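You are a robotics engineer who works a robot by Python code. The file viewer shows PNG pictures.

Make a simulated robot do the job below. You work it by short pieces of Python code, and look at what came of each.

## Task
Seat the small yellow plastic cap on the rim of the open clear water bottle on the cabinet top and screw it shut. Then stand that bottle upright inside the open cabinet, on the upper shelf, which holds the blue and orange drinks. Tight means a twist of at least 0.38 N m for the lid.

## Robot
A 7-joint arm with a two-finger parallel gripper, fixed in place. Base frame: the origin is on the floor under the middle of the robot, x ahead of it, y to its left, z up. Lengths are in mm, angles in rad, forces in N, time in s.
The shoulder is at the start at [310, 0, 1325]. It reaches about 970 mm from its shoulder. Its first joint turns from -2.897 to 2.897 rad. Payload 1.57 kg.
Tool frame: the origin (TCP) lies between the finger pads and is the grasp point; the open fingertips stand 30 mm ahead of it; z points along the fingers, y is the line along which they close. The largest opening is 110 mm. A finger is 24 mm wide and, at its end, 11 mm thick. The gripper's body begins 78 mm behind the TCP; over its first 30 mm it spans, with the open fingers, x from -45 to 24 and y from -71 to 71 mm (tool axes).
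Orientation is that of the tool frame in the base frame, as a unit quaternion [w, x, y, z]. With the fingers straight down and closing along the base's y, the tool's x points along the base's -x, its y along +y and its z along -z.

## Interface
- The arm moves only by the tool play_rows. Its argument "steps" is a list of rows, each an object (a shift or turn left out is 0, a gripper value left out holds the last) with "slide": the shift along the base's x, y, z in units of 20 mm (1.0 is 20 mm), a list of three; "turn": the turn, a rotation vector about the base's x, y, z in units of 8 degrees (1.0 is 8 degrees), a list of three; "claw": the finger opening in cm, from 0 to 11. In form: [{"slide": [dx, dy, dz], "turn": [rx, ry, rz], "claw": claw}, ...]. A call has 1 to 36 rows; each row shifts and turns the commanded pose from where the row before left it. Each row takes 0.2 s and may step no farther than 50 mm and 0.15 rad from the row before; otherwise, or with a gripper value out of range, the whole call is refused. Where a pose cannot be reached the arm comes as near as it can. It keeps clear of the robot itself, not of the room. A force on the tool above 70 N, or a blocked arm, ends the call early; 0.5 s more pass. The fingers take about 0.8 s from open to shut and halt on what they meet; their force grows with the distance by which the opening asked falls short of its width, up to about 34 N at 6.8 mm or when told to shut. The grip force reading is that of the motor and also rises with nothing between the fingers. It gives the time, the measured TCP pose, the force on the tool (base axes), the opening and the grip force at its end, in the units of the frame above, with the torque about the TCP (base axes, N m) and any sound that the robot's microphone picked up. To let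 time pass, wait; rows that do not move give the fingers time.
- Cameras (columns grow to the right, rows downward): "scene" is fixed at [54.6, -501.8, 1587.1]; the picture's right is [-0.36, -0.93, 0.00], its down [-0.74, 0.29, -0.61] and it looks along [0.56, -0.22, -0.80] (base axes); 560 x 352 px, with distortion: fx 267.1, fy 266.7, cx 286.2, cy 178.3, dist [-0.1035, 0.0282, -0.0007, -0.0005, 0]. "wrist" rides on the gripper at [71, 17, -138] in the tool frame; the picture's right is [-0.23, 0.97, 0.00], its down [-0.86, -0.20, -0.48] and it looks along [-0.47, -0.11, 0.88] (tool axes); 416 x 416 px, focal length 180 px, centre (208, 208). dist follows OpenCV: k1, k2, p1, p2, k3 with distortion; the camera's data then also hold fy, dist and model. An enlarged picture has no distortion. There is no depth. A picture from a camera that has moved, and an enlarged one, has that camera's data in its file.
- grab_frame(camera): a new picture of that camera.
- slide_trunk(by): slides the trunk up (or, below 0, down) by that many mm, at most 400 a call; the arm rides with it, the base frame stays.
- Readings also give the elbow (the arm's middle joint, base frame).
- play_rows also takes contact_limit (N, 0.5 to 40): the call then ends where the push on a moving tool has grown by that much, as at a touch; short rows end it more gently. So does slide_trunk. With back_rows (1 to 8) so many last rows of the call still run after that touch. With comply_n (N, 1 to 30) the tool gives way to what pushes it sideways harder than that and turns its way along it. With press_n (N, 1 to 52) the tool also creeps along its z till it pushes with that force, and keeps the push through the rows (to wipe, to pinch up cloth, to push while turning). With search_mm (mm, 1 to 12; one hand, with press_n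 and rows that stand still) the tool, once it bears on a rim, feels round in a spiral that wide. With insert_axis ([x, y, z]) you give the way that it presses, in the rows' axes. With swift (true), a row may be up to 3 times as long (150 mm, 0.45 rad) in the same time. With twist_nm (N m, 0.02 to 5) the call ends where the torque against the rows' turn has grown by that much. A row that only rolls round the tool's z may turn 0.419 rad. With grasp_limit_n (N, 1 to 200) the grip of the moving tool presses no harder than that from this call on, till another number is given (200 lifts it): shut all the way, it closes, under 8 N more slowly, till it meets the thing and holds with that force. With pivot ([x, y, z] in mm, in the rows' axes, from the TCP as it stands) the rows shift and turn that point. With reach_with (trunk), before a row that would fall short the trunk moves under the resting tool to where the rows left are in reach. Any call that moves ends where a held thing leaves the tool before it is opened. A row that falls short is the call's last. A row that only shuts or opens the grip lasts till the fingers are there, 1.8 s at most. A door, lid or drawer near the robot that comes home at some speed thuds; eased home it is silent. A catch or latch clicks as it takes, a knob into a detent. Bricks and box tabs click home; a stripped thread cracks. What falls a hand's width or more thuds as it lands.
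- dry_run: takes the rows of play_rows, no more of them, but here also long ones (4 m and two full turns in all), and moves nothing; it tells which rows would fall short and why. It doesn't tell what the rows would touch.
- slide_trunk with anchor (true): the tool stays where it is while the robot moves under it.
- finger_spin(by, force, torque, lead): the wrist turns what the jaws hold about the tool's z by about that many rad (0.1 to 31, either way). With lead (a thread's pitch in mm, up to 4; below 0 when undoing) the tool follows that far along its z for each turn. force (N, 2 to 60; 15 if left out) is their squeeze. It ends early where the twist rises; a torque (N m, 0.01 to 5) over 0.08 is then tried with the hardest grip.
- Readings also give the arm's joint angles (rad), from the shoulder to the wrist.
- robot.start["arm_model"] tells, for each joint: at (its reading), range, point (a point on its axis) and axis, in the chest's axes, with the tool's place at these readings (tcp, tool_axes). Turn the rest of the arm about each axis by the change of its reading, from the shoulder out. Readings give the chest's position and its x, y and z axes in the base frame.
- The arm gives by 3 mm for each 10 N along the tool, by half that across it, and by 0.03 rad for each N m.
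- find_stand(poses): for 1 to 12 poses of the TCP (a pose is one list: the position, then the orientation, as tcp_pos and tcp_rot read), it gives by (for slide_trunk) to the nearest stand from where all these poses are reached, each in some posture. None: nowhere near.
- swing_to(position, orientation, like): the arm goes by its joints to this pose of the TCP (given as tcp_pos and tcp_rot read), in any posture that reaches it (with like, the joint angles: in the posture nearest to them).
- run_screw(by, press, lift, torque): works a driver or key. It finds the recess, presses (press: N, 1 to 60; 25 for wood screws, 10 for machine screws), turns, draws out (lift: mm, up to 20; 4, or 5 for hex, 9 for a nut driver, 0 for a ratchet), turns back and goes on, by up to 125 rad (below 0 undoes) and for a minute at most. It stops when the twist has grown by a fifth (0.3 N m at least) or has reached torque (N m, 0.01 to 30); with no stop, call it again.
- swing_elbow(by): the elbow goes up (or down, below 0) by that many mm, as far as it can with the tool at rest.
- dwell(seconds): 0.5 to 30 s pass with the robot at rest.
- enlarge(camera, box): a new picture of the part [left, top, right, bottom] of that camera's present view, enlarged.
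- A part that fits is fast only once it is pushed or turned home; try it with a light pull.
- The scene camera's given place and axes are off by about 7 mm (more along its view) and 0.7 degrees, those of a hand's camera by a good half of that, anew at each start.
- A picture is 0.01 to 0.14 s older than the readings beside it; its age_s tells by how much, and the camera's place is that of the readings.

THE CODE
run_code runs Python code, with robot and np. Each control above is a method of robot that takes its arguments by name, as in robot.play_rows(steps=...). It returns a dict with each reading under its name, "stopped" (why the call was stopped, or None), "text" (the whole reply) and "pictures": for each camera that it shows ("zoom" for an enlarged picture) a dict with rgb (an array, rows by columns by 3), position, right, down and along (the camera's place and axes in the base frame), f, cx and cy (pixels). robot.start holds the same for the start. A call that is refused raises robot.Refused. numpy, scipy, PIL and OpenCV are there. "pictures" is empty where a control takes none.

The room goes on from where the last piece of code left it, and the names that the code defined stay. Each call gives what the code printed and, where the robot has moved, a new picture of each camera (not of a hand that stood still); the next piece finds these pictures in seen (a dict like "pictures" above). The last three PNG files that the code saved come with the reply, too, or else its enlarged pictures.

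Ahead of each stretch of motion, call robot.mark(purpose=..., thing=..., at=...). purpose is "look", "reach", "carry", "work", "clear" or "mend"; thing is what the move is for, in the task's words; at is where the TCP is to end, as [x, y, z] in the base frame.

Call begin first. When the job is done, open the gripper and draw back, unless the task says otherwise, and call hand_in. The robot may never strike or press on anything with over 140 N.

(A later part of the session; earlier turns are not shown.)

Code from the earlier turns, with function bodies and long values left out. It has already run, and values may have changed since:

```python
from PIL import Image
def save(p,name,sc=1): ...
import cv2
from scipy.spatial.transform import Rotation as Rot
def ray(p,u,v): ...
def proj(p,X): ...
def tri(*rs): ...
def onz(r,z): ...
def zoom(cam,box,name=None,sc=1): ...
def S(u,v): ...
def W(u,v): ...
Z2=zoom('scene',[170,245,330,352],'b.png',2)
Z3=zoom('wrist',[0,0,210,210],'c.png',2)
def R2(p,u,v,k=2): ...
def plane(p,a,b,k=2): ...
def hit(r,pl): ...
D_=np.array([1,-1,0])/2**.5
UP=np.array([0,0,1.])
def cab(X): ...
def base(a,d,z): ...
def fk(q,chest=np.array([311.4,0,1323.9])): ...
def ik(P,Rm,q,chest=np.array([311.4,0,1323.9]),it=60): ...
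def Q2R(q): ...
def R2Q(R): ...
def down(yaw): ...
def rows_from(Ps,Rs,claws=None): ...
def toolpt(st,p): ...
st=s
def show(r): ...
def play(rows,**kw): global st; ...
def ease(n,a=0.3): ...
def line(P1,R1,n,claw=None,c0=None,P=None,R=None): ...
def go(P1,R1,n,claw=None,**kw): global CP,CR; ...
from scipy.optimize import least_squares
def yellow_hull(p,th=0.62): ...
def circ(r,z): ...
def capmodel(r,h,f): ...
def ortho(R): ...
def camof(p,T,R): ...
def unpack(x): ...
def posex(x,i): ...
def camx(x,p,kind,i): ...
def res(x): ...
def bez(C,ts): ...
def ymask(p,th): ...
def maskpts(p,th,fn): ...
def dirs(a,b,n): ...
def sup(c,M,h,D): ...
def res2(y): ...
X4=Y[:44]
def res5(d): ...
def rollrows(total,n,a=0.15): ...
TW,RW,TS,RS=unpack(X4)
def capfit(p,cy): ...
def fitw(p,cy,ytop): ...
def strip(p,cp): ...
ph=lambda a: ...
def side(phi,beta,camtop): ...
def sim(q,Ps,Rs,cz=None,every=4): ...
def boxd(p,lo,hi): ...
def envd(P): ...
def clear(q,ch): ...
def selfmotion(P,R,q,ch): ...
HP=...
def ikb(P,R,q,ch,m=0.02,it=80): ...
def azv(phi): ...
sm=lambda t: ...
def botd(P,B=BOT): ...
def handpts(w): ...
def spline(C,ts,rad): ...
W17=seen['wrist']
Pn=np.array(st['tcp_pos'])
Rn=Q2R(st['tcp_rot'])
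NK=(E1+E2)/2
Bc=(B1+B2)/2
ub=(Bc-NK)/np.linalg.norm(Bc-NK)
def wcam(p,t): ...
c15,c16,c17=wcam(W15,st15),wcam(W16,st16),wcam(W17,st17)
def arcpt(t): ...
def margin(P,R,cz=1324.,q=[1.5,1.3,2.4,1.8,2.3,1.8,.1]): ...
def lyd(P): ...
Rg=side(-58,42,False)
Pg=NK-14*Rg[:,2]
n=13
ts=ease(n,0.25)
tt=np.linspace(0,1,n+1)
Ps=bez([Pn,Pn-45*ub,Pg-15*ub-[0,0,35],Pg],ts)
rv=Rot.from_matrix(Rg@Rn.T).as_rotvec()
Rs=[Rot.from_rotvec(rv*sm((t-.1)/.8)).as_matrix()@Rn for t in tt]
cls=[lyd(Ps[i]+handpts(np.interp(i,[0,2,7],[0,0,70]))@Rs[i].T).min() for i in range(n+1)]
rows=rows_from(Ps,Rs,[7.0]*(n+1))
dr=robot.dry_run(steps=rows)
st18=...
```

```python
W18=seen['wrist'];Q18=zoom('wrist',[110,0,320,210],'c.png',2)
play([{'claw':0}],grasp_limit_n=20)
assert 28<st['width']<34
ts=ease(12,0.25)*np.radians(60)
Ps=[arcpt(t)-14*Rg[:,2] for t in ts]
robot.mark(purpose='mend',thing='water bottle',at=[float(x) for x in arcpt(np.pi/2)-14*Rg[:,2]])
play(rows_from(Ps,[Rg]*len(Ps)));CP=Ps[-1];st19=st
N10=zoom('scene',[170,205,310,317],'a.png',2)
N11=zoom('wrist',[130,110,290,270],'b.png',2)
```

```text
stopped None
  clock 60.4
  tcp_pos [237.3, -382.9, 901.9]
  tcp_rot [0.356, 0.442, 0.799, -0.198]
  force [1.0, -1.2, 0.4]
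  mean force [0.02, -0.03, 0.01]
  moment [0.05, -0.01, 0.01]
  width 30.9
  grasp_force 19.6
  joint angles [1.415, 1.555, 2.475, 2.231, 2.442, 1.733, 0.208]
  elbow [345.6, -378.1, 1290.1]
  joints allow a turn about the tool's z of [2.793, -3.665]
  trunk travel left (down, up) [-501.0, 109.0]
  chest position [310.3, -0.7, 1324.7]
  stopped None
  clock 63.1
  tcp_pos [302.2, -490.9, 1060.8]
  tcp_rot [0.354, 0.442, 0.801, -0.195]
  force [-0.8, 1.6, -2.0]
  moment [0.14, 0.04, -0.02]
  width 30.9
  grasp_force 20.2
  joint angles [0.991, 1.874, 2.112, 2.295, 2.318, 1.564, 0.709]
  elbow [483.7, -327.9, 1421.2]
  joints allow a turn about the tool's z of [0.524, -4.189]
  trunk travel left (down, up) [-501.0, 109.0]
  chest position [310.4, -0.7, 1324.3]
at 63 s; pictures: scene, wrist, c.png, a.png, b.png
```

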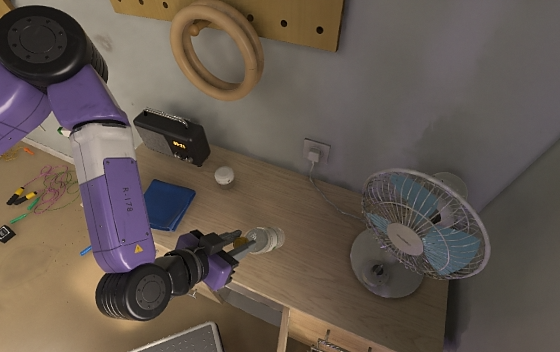

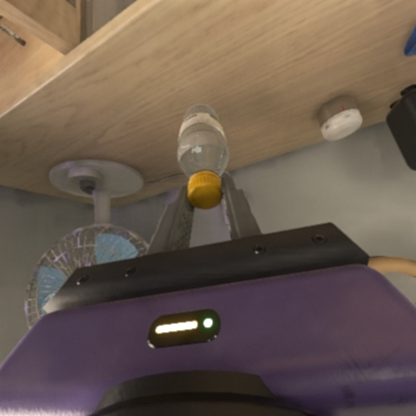

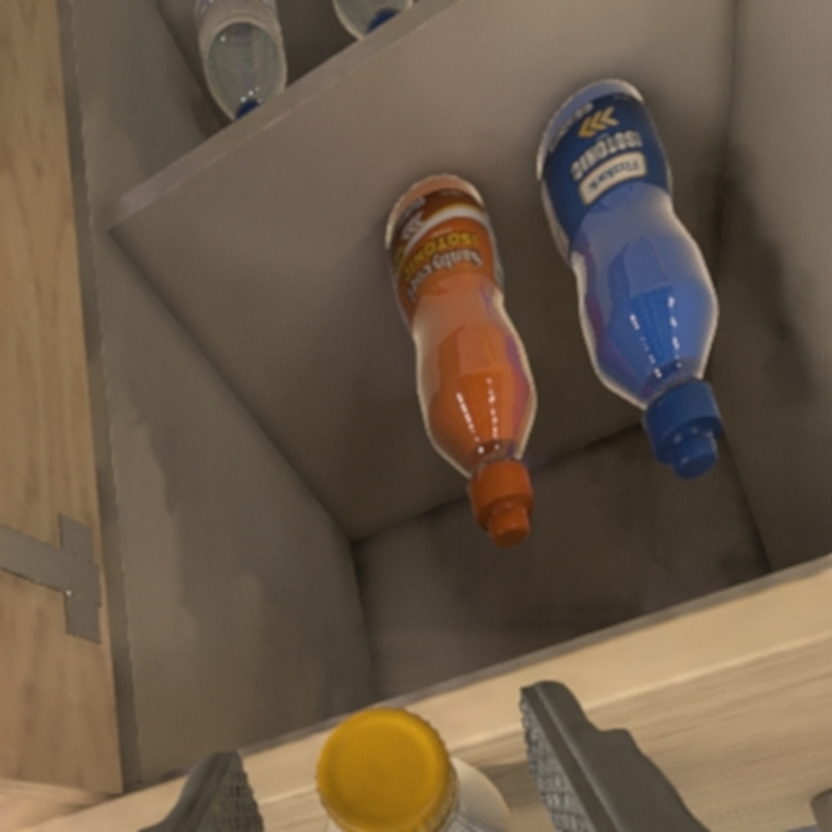

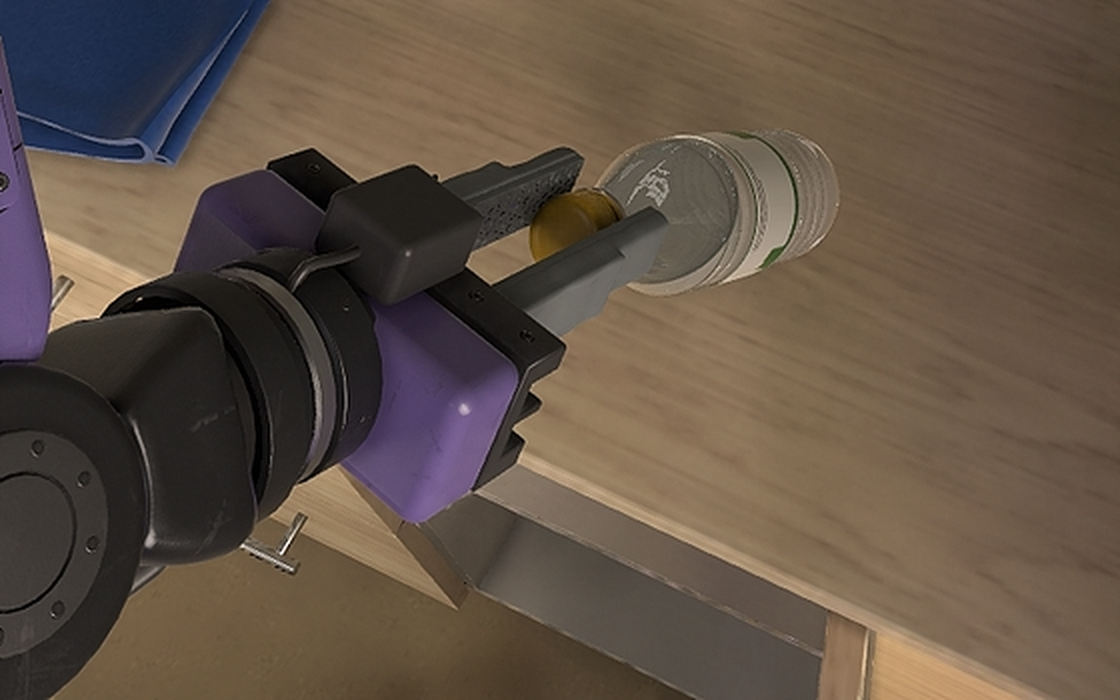

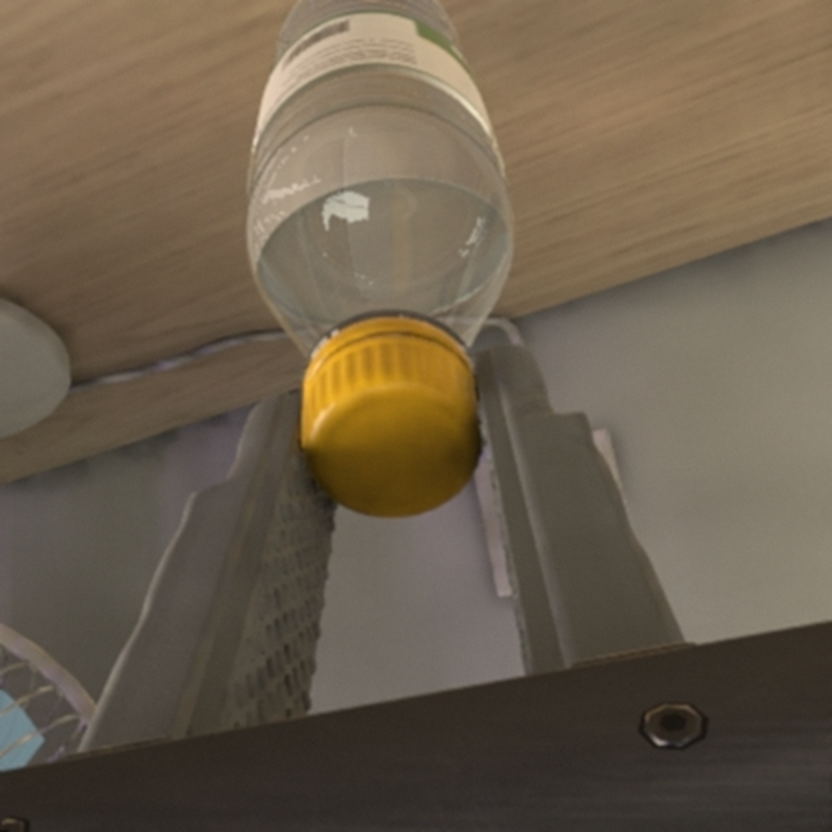

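```python
W19=seen['wrist'];Pn=np.array(st['tcp_pos']);Rn=Q2R(st['tcp_rot'])
cw=wcam(N11,st19);cs=camof(N10,TS,RS)
CT,e=tri(R2(cw,391,450),R2(cs,565,234));print('cap top',cab(CT),e,(CT-Pn)@Rn)
BC,e=tri(ray(wcam(W19,st19),198,117),R2(cs,785,188));print('base',cab(BC),e,np.linalg.norm(CT-BC))
v=(CT-BC)/np.linalg.norm(CT-BC);print('elev',np.degrees(np.arcsin(v[2])),'az',np.degrees(np.arctan2(-v[1],-v[0])),'flange in tool',(CT-19*v-Pn)@Rn,'axis in tool',v@Rn)
N12=zoom('scene',[222,222,267,257],'a.png',2)
N13=zoom('wrist',[145,95,265,215],'b.png',2)
```

```text
cap top [-132.73   561.009 1052.803] [0.9, 0.9] [5.883 0.724 5.417]
base [-160.351  686.107  859.734] [4.5, 4.5] 231.70664863187724
elev 56.43380728413916 az -57.450946044333286 flange in tool [10.512  0.773 23.845] axis in tool [-0.244 -0.003 -0.97 ]
at 63 s; pictures: a.png, b.png
```

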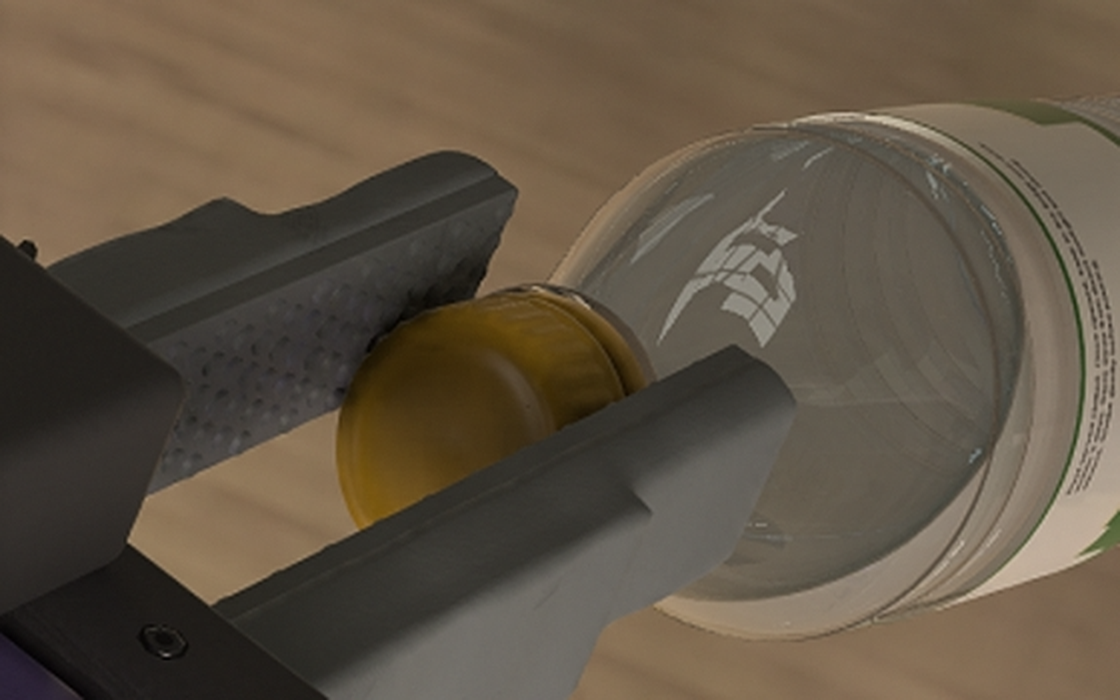

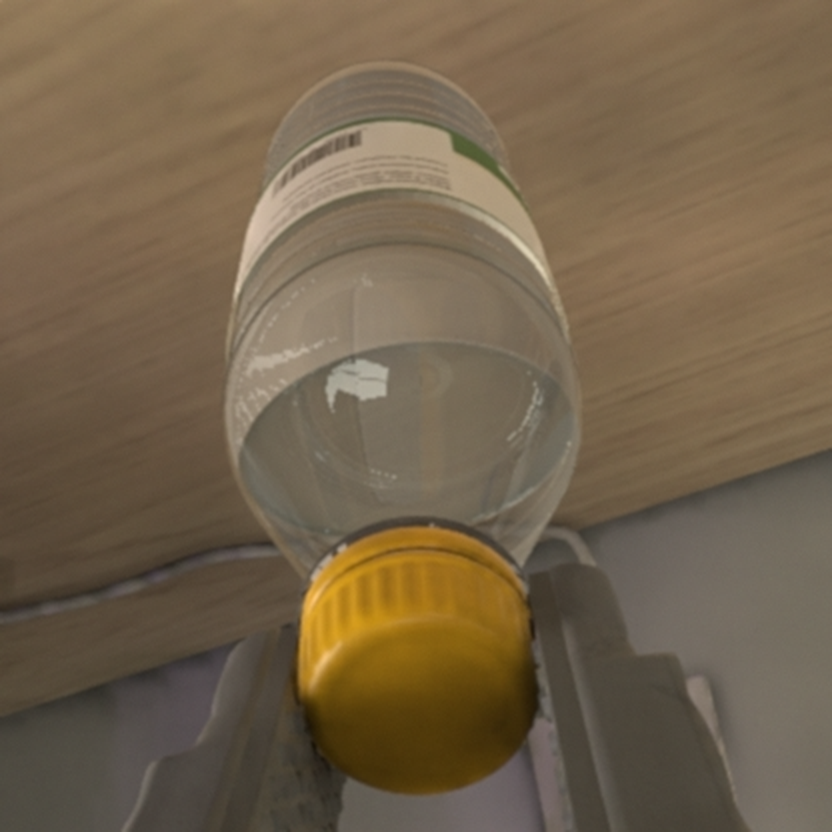

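```python
prof=[(24,0),(28,1.5),(30.3,4),(31.4,9),(31.4,138)]
MB=np.vstack([circ(r,z) for r,z in prof])
cw2=wcam(N13,st19);cs2=camof(N12,TS,RS)
obsS=(np.array([[1118,310],[1095,200],[1050,135],[950,101],[1100,440],[1050,535],[960,597],[790,639]])+.5)/2-.5
obsW=(np.array([[385,61],[320,80],[280,125],[450,80],[495,130],[225,410],[581,410]])+.5)/2-.5
def hull_d(c,M,obs):
    h=cv2.convexHull(proj(c,M).astype(np.float32));return np.array([cv2.pointPolygonTest(h,(float(a),float(b)),True) for a,b in obs])
def fb(x):
    el,az=np.radians(x);v=np.array([-np.cos(el)*np.cos(az),-np.cos(el)*np.sin(az),np.sin(el)])
    R=Rot.align_vectors([v],[UP])[0].as_matrix();M=(MB-[0,0,215])@R.T+CT
    fb.M=M;fb.v=v
    return np.r_[hull_d(cs2,M,obsS),hull_d(cw2,M,obsW)]
o=least_squares(fb,[55,-58],diff_step=1e-3);r_=fb(o.x);print(o.x,r_,'lowest',fb.M[:,2].min())
v=fb.v;rvec=np.cross(v,UP);ang=np.arcsin(np.linalg.norm(rvec));rvec*=ang/np.linalg.norm(rvec)
C0=fb.M[fb.M[:,2].argmin()];ts=ease(12,0.3);Ps=[];Rs=[]
for t in ts:
    Rt=Rot.from_rotvec(rvec*t).as_matrix();Mt=(fb.M-C0)@Rt.T+C0
    Ps.append(Rt@(Pn-C0)+C0+UP*(C0[2]-Mt[:,2].min()));Rs.append(Rt@Rn)
print(np.array([cab(p) for p in Ps]).round(1),'cap top end',Ps[-1]+Rs[-1]@((CT-Pn)@Rn))
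rows=rows_from(Ps,Rs);dr=robot.dry_run(steps=rows);print(dr['text'])
if dr['text'].startswith('every row') and abs(o.x[0]-55.5)<3 and abs(C0[2]-860)<4:
    robot.mark(purpose='mend',thing='water bottle',at=[float(x) for x in Ps[-1]])
    play(rows);CP=Ps[-1];CR=Rs[-1];st20=st
    N14=zoom('scene',[210,170,350,282],'a.png',2)
    N15=zoom('wrist',[145,95,265,215],'b.png',2)
```

```text
[ 59.45  -47.651] [ 38.153  21.745   4.999  -8.491  27.54    1.181 -12.601  -3.334  28.044
   1.091 -12.866  54.893  43.084 -13.689  18.671] lowest 854.7076129775085
[[-133.4  560.8 1060.8]
 [-133.5  563.3 1061.8]
 [-133.9  570.5 1064.5]
 [-134.4  581.1 1068. ]
 [-134.9  593.3 1071.3]
 [-135.5  605.6 1074.1]
 [-136.1  618.  1076.2]
 [-136.7  630.6 1077.6]
 [-137.2  643.1 1078.3]
 [-137.8  655.7 1078.3]
 [-138.3  666.9 1077.7]
 [-138.7  674.5 1077. ]
 [-138.8  677.2 1076.7]] cap top end [ 378.56  -573.622 1069.708]
every row is in reach
at 63 s; pictures: scene, wrist
```

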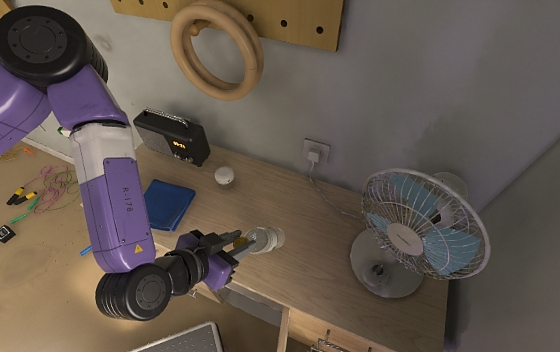

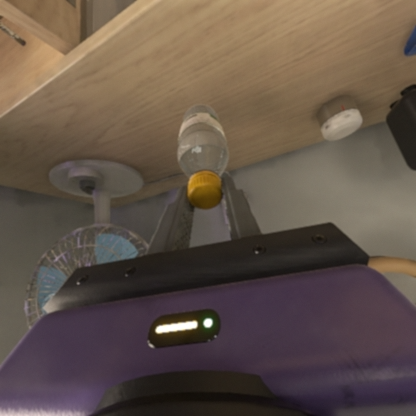

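```python
cs2=camof(N10,TS,RS)
obsS=(np.array([[840,190],[830,155],[805,133],[770,128],[833,225],[810,250],[760,272],[700,291],[700,134]])+.5)/2-.5
o=least_squares(fb,[55,-58],diff_step=1e-3);r_=fb(o.x);print(o.x,r_,'lowest',fb.M[:,2].min())
for nm,p,c in(('a.png',N10,cs2),('b.png',N13,cw2)):
    im=cv2.resize(p['rgb'],None,fx=2,fy=2).copy()
    for uv in (proj(c,fb.M[::2])+.5)*2-.5: cv2.circle(im,(int(uv[0]),int(uv[1])),1,(255,0,0),-1)
    Image.fromarray(im).save(nm)
```

```text
[ 55.521 -57.854] [-1.565 -2.481 -2.175 -0.676 -1.198 -0.025 -1.501 -1.683 -0.888 -1.042
 -0.832  0.492 -1.126 -0.474  2.397  1.674] lowest 860.9585858695074
at 63 s; pictures: a.png, b.png
```

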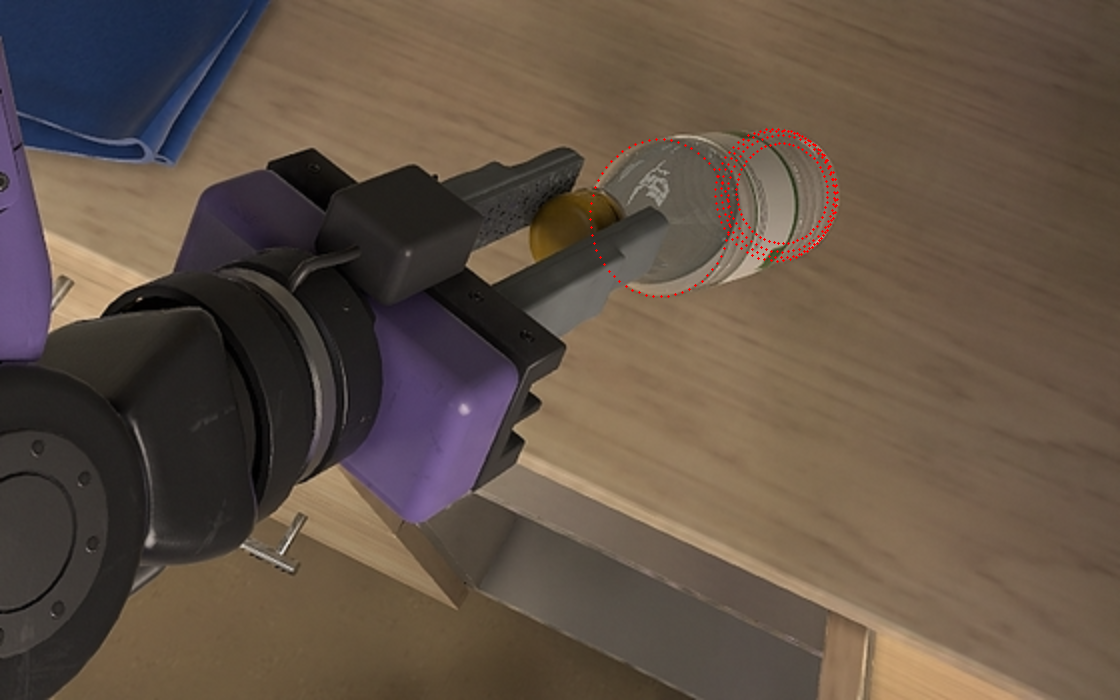

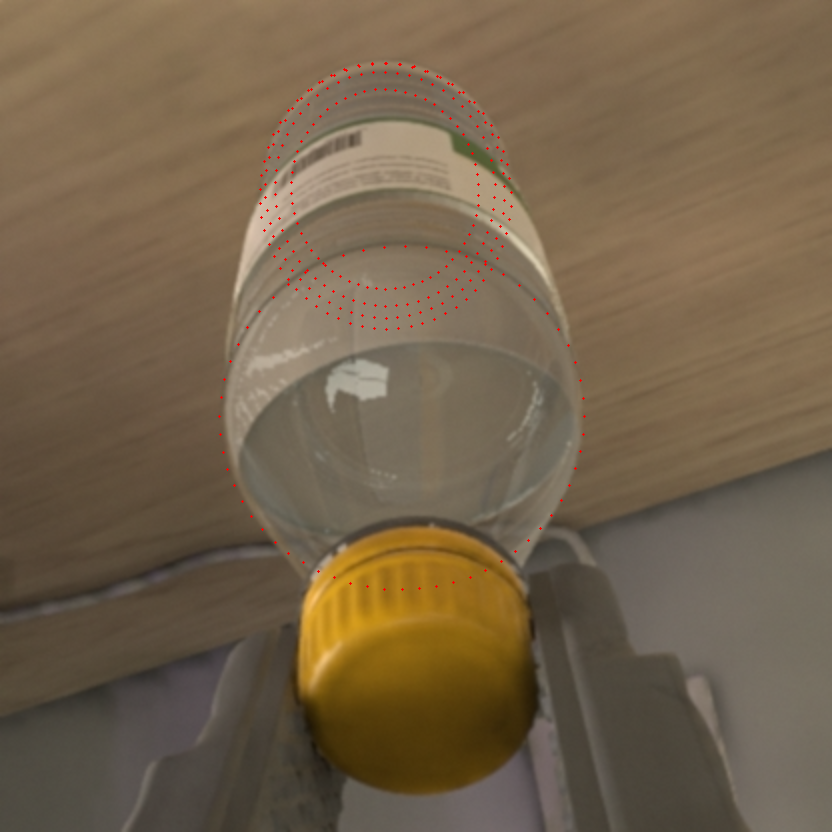

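```python
v=fb.v;rvec=np.cross(v,UP);ang=np.arcsin(np.linalg.norm(rvec));rvec*=ang/np.linalg.norm(rvec)
C0=fb.M[fb.M[:,2].argmin()];ts=ease(14,0.3);Ps=[];Rs=[]
for t in ts:
    Rt=Rot.from_rotvec(rvec*t).as_matrix();Mt=(fb.M-C0)@Rt.T+C0
    Ps.append(Rt@(Pn-C0)+C0+UP*(C0[2]-Mt[:,2].min()-1.0*t));Rs.append(Rt@Rn)
CTe=Ps[-1]+Rs[-1]@((CT-Pn)@Rn);print('cap top end',CTe,cab(CTe))
rows=rows_from(Ps,Rs);dr=robot.dry_run(steps=rows);print(dr['text'])
if dr['text'].startswith('every row'):
    robot.mark(purpose='mend',thing='water bottle',at=[float(x) for x in Ps[-1]])
    play(rows);CP=Ps[-1];CR=Rs[-1];st20=st
    N14=zoom('scene',[210,170,350,282],'a.png',2)
    N15=zoom('wrist',[145,95,265,215],'b.png',2)
```

```text
cap top end [ 369.764 -597.046 1074.959] [-160.713  683.638 1074.959]
every row is in reach
  stopped None
  clock 66.2
  tcp_pos [370.9, -599.8, 1083.6]
  tcp_rot [0.104, 0.481, 0.869, -0.058]
  force [0.7, 1.2, 5.3]
  moment [-0.03, -0.05, -0.01]
  width 30.6
  grasp_force 19.5
  joint angles [0.792, 1.805, 1.841, 1.625, 1.588, 1.248, 1.724]
  elbow [545.4, -291.3, 1406.3]
  joints allow a turn about the tool's z of [1.222, -4.712]
  trunk travel left (down, up) [-501.0, 109.0]
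  chest position [310.5, -0.6, 1324.7]
at 66 s; pictures: scene, wrist, a.png, b.png
```

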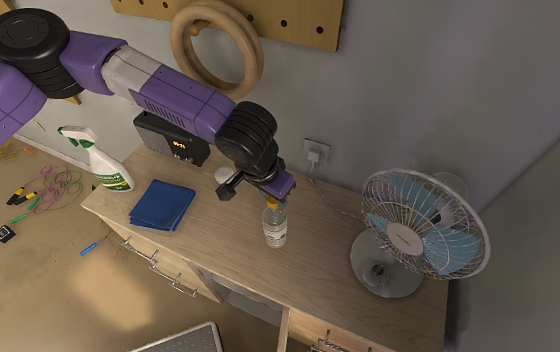

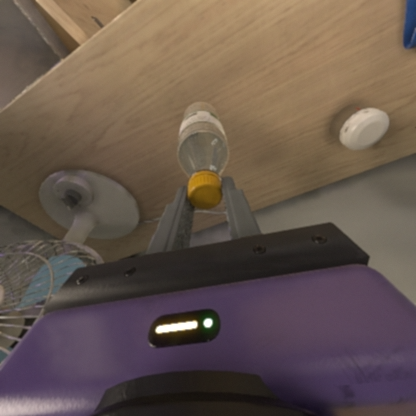

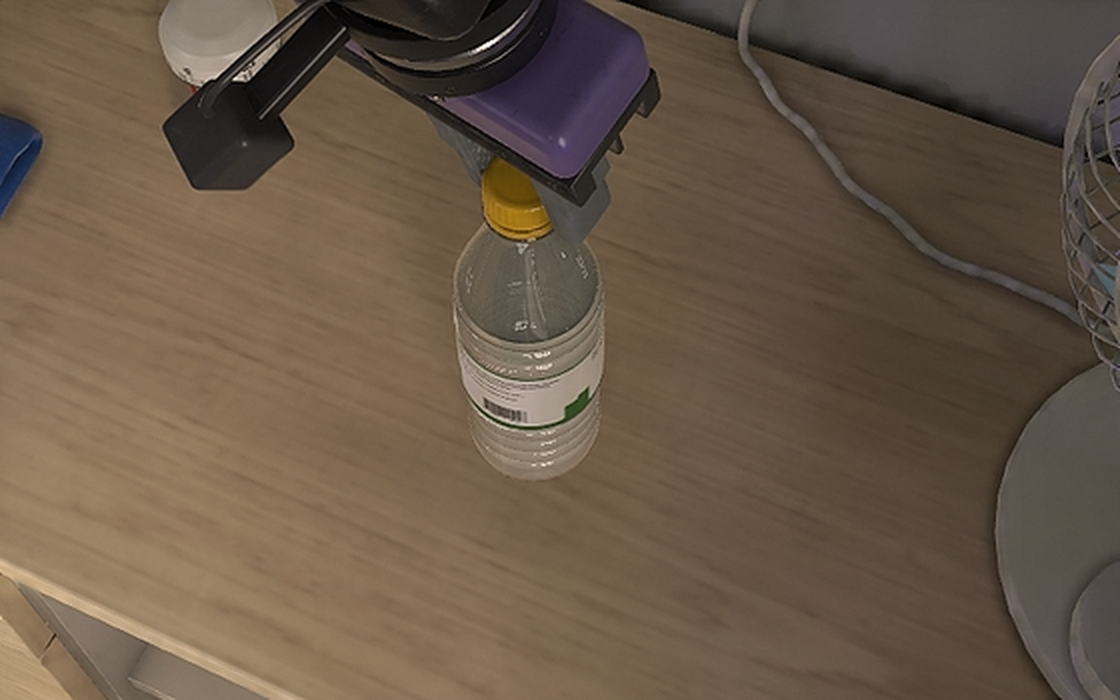

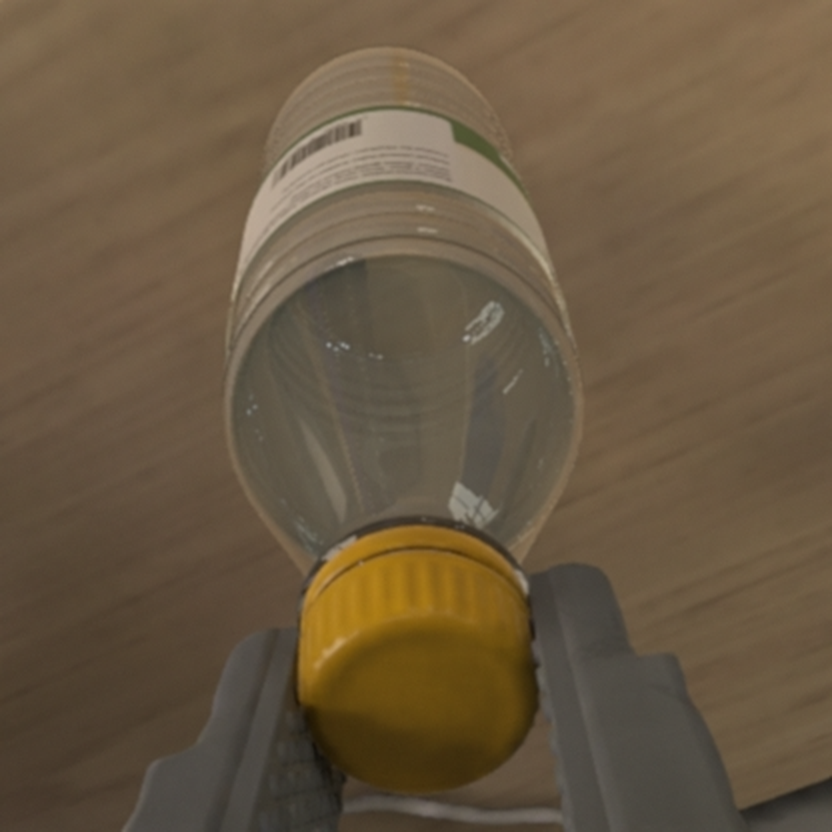

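```python
Pn=np.array(st['tcp_pos']);Rn=Q2R(st['tcp_rot'])
cs=camof(N14,TS,RS);cw=wcam(N15,st20)
print('cap top',onz(R2(cw,419,708),1075),'shoulder',onz(R2(cs,529,287),998),onz(R2(cw,403,410),998),'base',onz(R2(cs,535,424),867))
cq=wcam(Q18,st18);cz2=camof(Z2,TS,RS);cz3=camx(X4,Z3,'w',0);c18=wcam(W18,st18)
X,e=tri(R2(cq,109,231),R2(cz3,449,367));print('shelf front right top',cab(X),e);zs=X[2]
X,e=tri(R2(cq,354,541),ray(c17,147,81.5),ray(c15,147,76.5));print('back right',cab(X),e)
for z in(455,465):
    print(z,'front edge',cab(onz(R2(cq,109,231),z)),cab(onz(R2(cq,458,0),z)),'right wall',cab(onz(R2(cq,230,385),z)),cab(onz(R2(cq,354,541),z)),'left wall',cab(onz(R2(cq,738,20),z)),'scene',cab(onz(R2(cz2,333,211),z)),cab(onz(R2(cz2,765,415),z)))
    print('   orange base',cab(onz(R2(cq,386,245),z+15)),cab(onz(R2(cq,486,205),z+15)),cab(onz(R2(cq,437,175),z+4)))
X,e=tri(R2(cq,509,529),ray(c17,211.5,109.5),ray(c15,204.5,99),ray(c16,207,87.5));print('orange top',cab(X),e)
pD=(base(0,555,0),D_)
print('right wall front edge',cab(hit(R2(cq,76,0),pD)),cab(hit(R2(cq,140,780),pD)))
pD=(base(0,530,0),D_)
print('door hinge edge',cab(hit(R2(cq,56,0),pD)),cab(hit(R2(cq,122,792),pD)))
X,e=tri(R2(cq,122,792),ray(c17,92,223.5),ray(c15,99,194));print('door top corner',cab(X),e)
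print('door top edge',cab(onz(ray(c18,0,180),X[2])))
```

```text
cap top [ 368.682 -596.775 1075.   ] shoulder [ 367.344 -595.445  998.   ] [ 367.788 -592.48   998.   ] base [ 366.211 -594.273  867.   ]
shelf front right top [-257.158  568.765  462.794] [2.0, 2.0]
back right [-260.992  936.852  452.827] [1.6, 1.5, 1.5]
455 front edge [-262.636  573.583  455.   ] [-34.869 571.22  455.   ] right wall [-261.614  703.459  455.   ] [-258.507  934.266  455.   ] left wall [104.959 649.866 455.   ] scene [101.509 568.754 455.   ] [-226.28   569.214  455.   ]
   orange base [-111.11   653.992  470.   ] [-45.813 662.421 470.   ] [-69.029 639.312 459.   ]
465 front edge [-258.344  567.862  465.   ] [-35.265 565.548 465.   ] right wall [-257.344  695.065  465.   ] [-254.3    921.121  465.   ] left wall [101.684 642.575 465.   ] scene [ 97.864 567.142 465.   ] [-227.052  567.598  465.   ]
   orange base [-109.9    646.382  480.   ] [-45.99  654.632 480.   ] [-68.72  632.179 469.   ]
orange top [-80.789 665.182 692.387] [1.2, 0.1, 1.3, 1.4]
right wall front edge [-256.638  555.     282.712] [-261.423  555.     819.863]
door hinge edge [-251.441  530.     333.115] [-251.228  530.     834.201]
door top corner [-251.835  529.84   834.498] [0.7, 0.7, 1.4]
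door top edge [-295.744  380.454  834.498]
at 66 s; pictures: none, as the robot has not moved
```

```python
BOT=np.array([367.3,-595.0,860]);HG=104;G=BOT+[0,0,HG];Rg=side(-45,26,False);u=azv(-50)
n=14;ts=ease(n,0.25);tt=np.linspace(0,1,n+1);rv=Rot.from_matrix(Rg@Rn.T).as_rotvec()
Ps=bez([Pn,Pn-25*u-[0,0,15],G-45*u+[0,0,30],G],ts);pe=np.r_[ease(n-2,0.3),1,1]
Rs=[Rot.from_rotvec(rv*t).as_matrix()@Rn for t in pe]
cls=[botd(Ps[i]+handpts(92)@Rs[i].T,BOT).min() for i in range(n+1)];print(np.round(cls))
rows=[{'claw':4.4}]+rows_from(Ps,Rs,[9.2]*(n+1));dr=robot.dry_run(steps=rows);print(dr['text'])
if dr['text'].startswith('every row') and min(cls)>11:
    robot.mark(purpose='reach',thing='water bottle',at=[float(x) for x in G])
    play(rows,grasp_limit_n=200);CP=G.copy();CR=Rg;st21=st
    N16=zoom('scene',[210,170,350,282],'a.png',2)
```

```text
[28. 28. 25. 20. 18. 16. 14. 14. 13. 13. 12. 13. 13. 14. 14.]
every row is in reach
  stopped None
  clock 70.1
  tcp_pos [368.2, -596.2, 962.5]
  tcp_rot [0.489, 0.325, 0.784, -0.202]
  force [-0.5, 0.2, 0.2]
  moment [0.0, -0.01, 0.04]
  width 91.9
  grasp_force 0.1
  joint angles [1.136, 1.587, 2.335, 1.763, 2.567, 1.641, 0.651]
  elbow [448.2, -357.7, 1306.2]
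  joints allow a turn about the tool's z of [2.443, -3.84]
  trunk travel left (down, up) [-501.0, 109.0]
  chest position [310.4, -0.9, 1324.6]
at 70 s; pictures: scene, wrist, a.png
```

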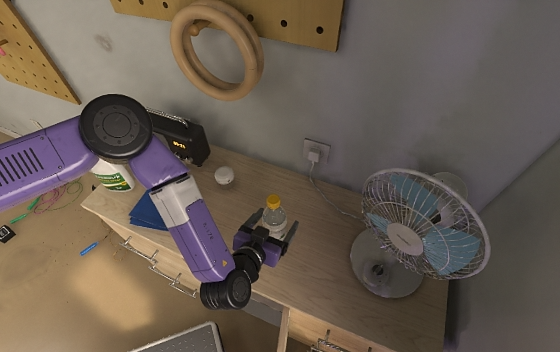

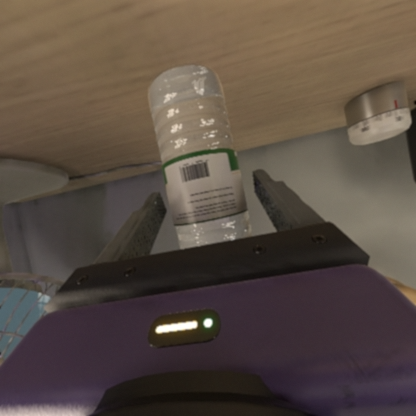

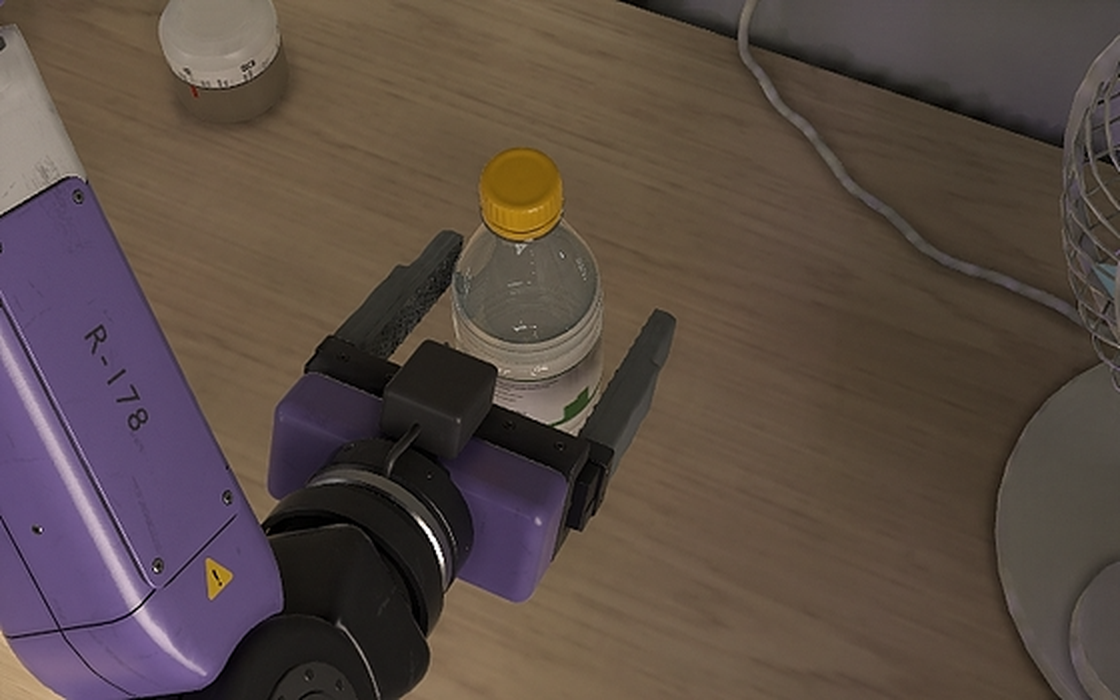

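```python
play([{'claw':0},{'claw':0}]);st22=st
T0=zoom('wrist',[100,50,300,250])
robot.mark(purpose='carry',thing='water bottle',at=[float(x) for x in base(-183,628,564)])
ts=ease(8,0.3);Ps=bez([CP,CP+[0,0,55],CP+[0,0,75]-25*D_],ts)
play(rows_from(Ps,[CR]*len(Ps)));CP=Ps[-1];st23=st
T1=zoom('wrist',[100,50,300,250])
Image.fromarray(np.hstack([T0['rgb'],T1['rgb']])).resize((1456,728),Image.LANCZOS).save('a.png')
```

```text
stopped None
  clock 71.4
  tcp_pos [368.3, -596.3, 962.3]
  tcp_rot [0.489, 0.324, 0.785, -0.202]
  force [-0.9, 0.5, 1.3]
  mean force [-0.07, 0.09, 0.11]
  moment [0.0, 0.07, 0.06]
  width 60.5
  grasp_force 34.0
  joint angles [1.136, 1.587, 2.335, 1.763, 2.569, 1.639, 0.649]
  elbow [448.2, -357.7, 1306.2]
  joints allow a turn about the tool's z of [2.443, -3.84]
  trunk travel left (down, up) [-501.0, 109.0]
  chest position [310.4, -0.9, 1324.7]
  stopped None
  clock 73.3
  tcp_pos [352.0, -580.4, 1037.4]
  tcp_rot [0.49, 0.325, 0.783, -0.202]
  force [1.2, -0.8, -3.6]
  moment [0.01, 0.03, -0.02]
  width 60.2
  grasp_force 34.1
  joint angles [1.114, 1.723, 2.238, 1.927, 2.463, 1.73, 0.672]
  elbow [453.2, -355.6, 1358.5]
  joints allow a turn about the tool's z of [2.443, -4.014]
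  trunk travel left (down, up) [-501.0, 109.0]
  chest position [310.5, -1.0, 1324.6]
at 73 s; pictures: scene, wrist, a.png
```

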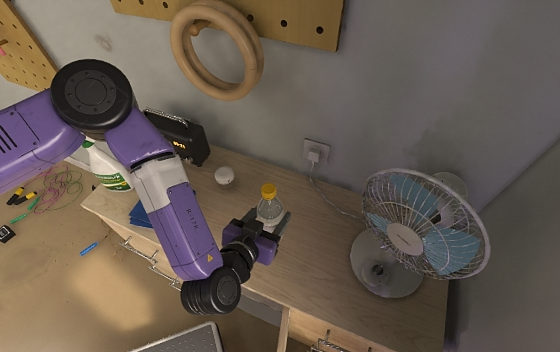

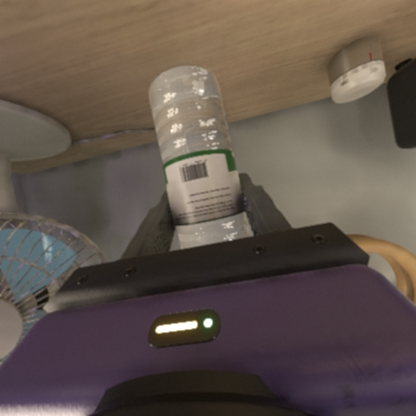

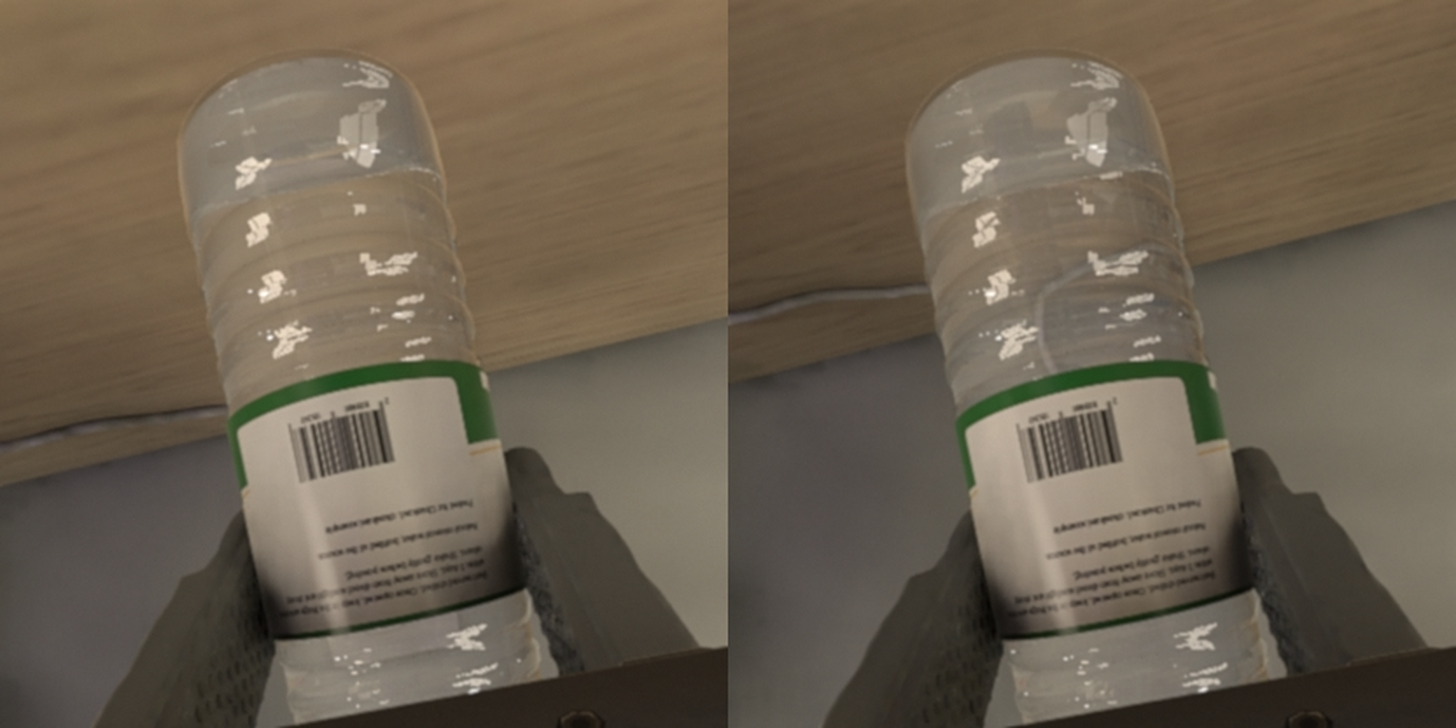

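```python
n=36;ts=ease(n,0.15)
Ps=spline([CP,base(-168,410,1045),base(-168,412,760),base(-170,440,668)],ts,[(65,65),40])
Rs=[side(-45+2*sm(t*3)-6*sm((t-.7)/.3),26,False) for t in ts]
BP=np.vstack([circ(32,-103),circ(32,-60),circ(32,0),circ(32,40),circ(16,113)])
print([(margin(P,R)[0],round(envd(P+BP).min()),round(envd(P+HP@R.T).min())) for P,R in zip(Ps[::2],Rs[::2])])
rows=rows_from(Ps,Rs);dr=robot.dry_run(steps=rows);print(dr['text'])
if dr['text'].startswith('every row'):
    play(rows);CP=Ps[-1];CR=Rs[-1];st24=st
    T2=zoom('wrist',[100,50,300,250])
    Image.fromarray(np.hstack([T0['rgb'],T2['rgb']])).resize((1456,728),Image.LANCZOS).save('a.png')
    W24=robot.grab_frame(camera='wrist')['pictures']['wrist'];save(W24,'b.png',2.5)
```

```text
[(0.15, 75, 149), (0.15, 75, 151), (0.15, 76, 159), (0.15, 77, 167), (0.15, 78, 168), (0.15, 79, 169), (0.15, 82, 171), (0.15, 89, 169), (0.15, 84, 150), (0.1, 77, 121), (0.1, 76, 90), (0.1, 76, 60), (0.1, 76, 43), (0.1, 76, 43), (0.15, 75, 42), (0.15, 73, 40), (0.15, 70, 37), (0.15, 67, 34), (0.15, 66, 33)]
every row is in reach
  stopped None
  clock 80.9
  tcp_pos [192.6, -432.1, 666.7]
  tcp_rot [0.483, 0.351, 0.772, -0.218]
  force [0.4, 0.2, -3.7]
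  moment [0.0, 0.05, -0.01]
  width 60.2
  grasp_force 34.4
  joint angles [1.843, 0.93, 2.51, 1.014, 2.445, 1.564, 0.291]
  elbow [212.7, -268.5, 1073.1]
  joints allow a turn about the tool's z of [2.618, -3.491]
  trunk travel left (down, up) [-501.0, 109.0]
  chest position [310.1, -0.6, 1324.7]
at 81 s; pictures: scene, wrist, a.png, b.png
```

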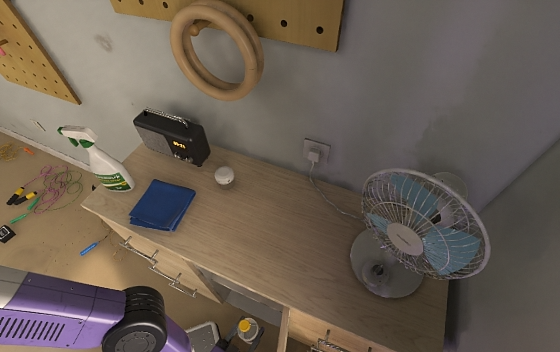

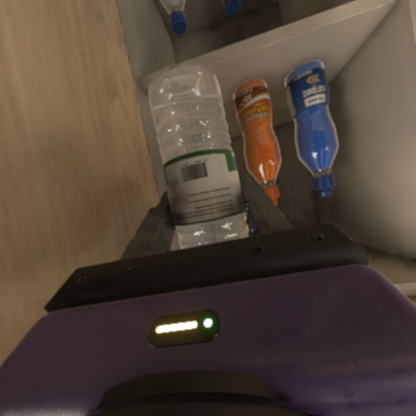

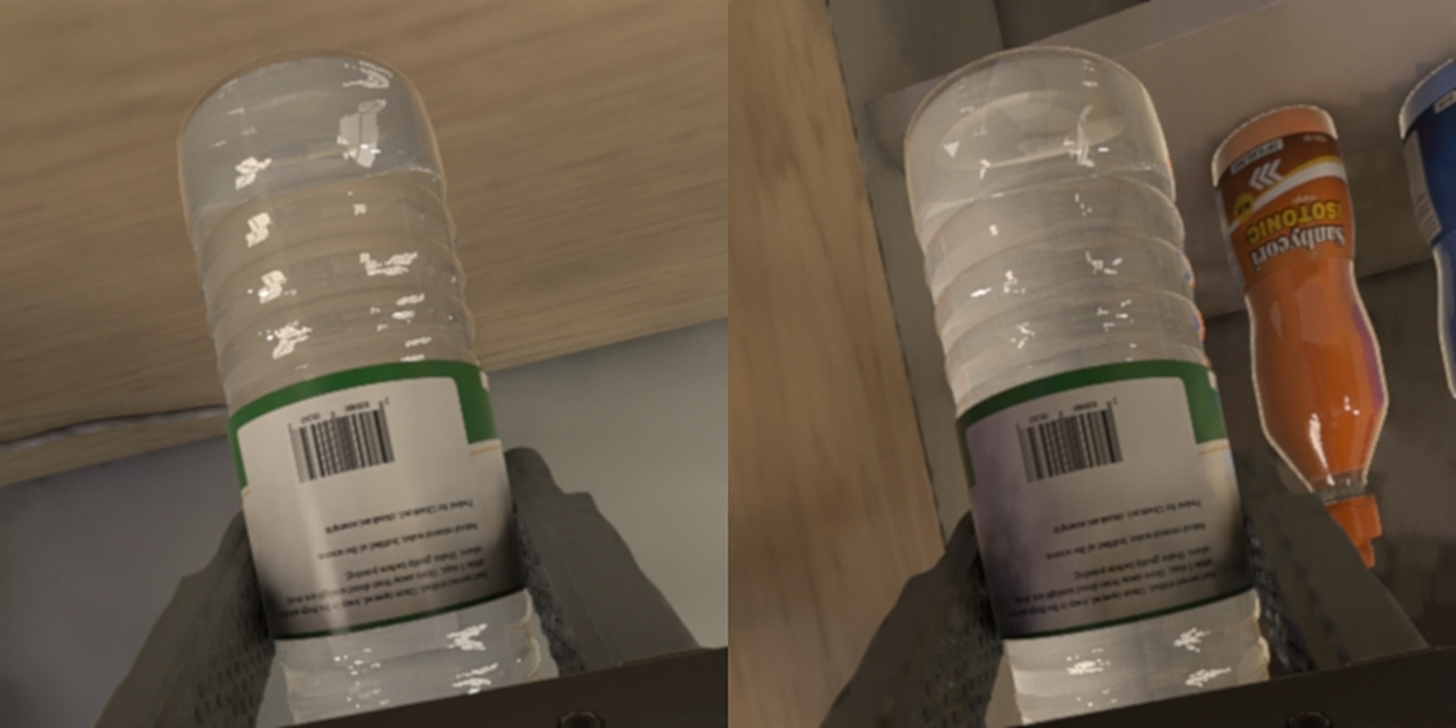

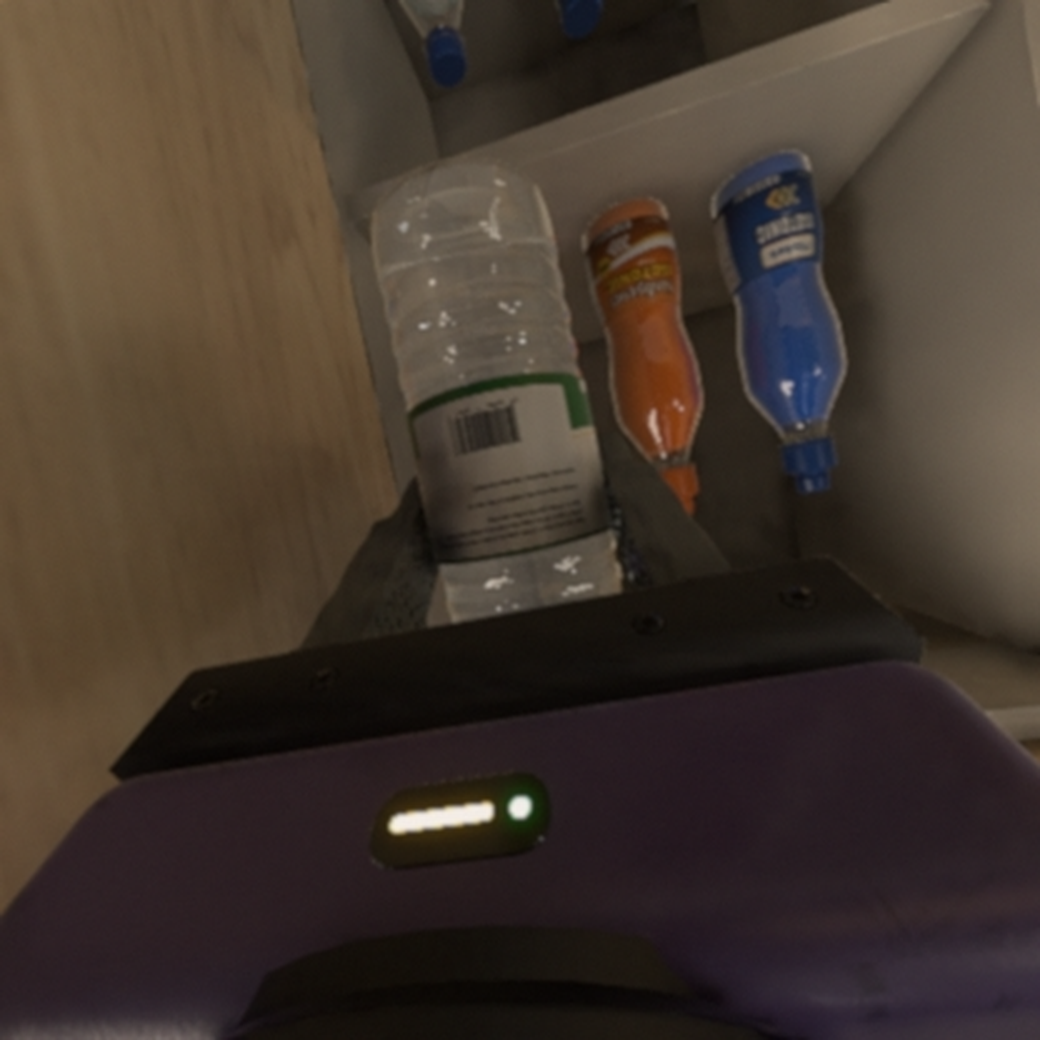

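```python
c24=wcam(W24,st24)
def R25(c,u,v): return R2(c,u,v,2.5)
X,e=tri(R25(c24,354,212),R2(cq,109,231),R2(cz3,449,367));print('shelf corner R',cab(X),e)
X,e=tri(R25(c24,989,6),R2(cz2,333,211));print('shelf corner L',cab(X),e)
print('orange',cab(onz(R25(c24,583,243),475)),cab(onz(R25(c24,671,217),475)),cab(hit(R25(c24,612,385),(base(0,660,0),D_))),cab(hit(R25(c24,703,385),(base(0,660,0),D_))))
q=np.array(st['joint angles']);ch=np.array([310.3,0,1324.7-86])
for P in(base(-175,520,581),base(-182,628,580),base(-182,628,558)):
    q,e=ikb(P,CR,q,ch,0.02);print(q.round(2),e,clear(q,ch),cab(fk(q,ch)[2][3]))
if e<1e-3:
    st=robot.slide_trunk(by=-86);show(st);CP=np.array(st['tcp_pos']);st25=st;print(cab(CP))
    print(robot.dry_run(steps=rows_from([CP,base(-176,540,581),base(-182,628,579),base(-182,628,556)],[CR]*4))['text'])
```

```text
shelf corner R [-258.887  570.769  456.302] [1.9, 3.2, 1.4]
shelf corner L [ 97.644 567.004 465.712] [0.0, 0.0]
orange [-113.655  651.424  475.   ] [-47.088 652.907 475.   ] [-112.831  660.     584.073] [-46.014 660.    601.01 ]
[1.7  0.95 2.55 0.95 2.54 1.45 0.37] 1.81964119188773e-06 83.80737516638504 [-25.096 378.466 990.758]
[1.57 0.91 2.5  0.72 2.66 1.22 0.53] 3.451857344396002e-05 49.17929967666609 [  3.412 402.694 981.328]
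[1.67 0.8  2.46 0.46 2.64 1.11 0.57] 3.0934591461104424e-05 49.17553215201096 [  8.55  360.566 952.162]
  stopped None
  clock 82.5
  tcp_pos [192.4, -430.8, 580.3]
  tcp_rot [0.483, 0.35, 0.772, -0.218]
  force [0.6, -0.2, -5.7]
  moment [0.0, 0.01, 0.0]
  width 60.3
  grasp_force 33.5
  joint angles [1.843, 0.93, 2.508, 1.014, 2.445, 1.564, 0.291]
  elbow [213.8, -268.0, 988.5]
  trunk travel left (down, up) [-415.0, 195.0]
  chest position [310.1, -0.5, 1238.9]
[-168.574  440.669  580.3  ]
every row is in reach
at 82 s; pictures: scene, wrist
```

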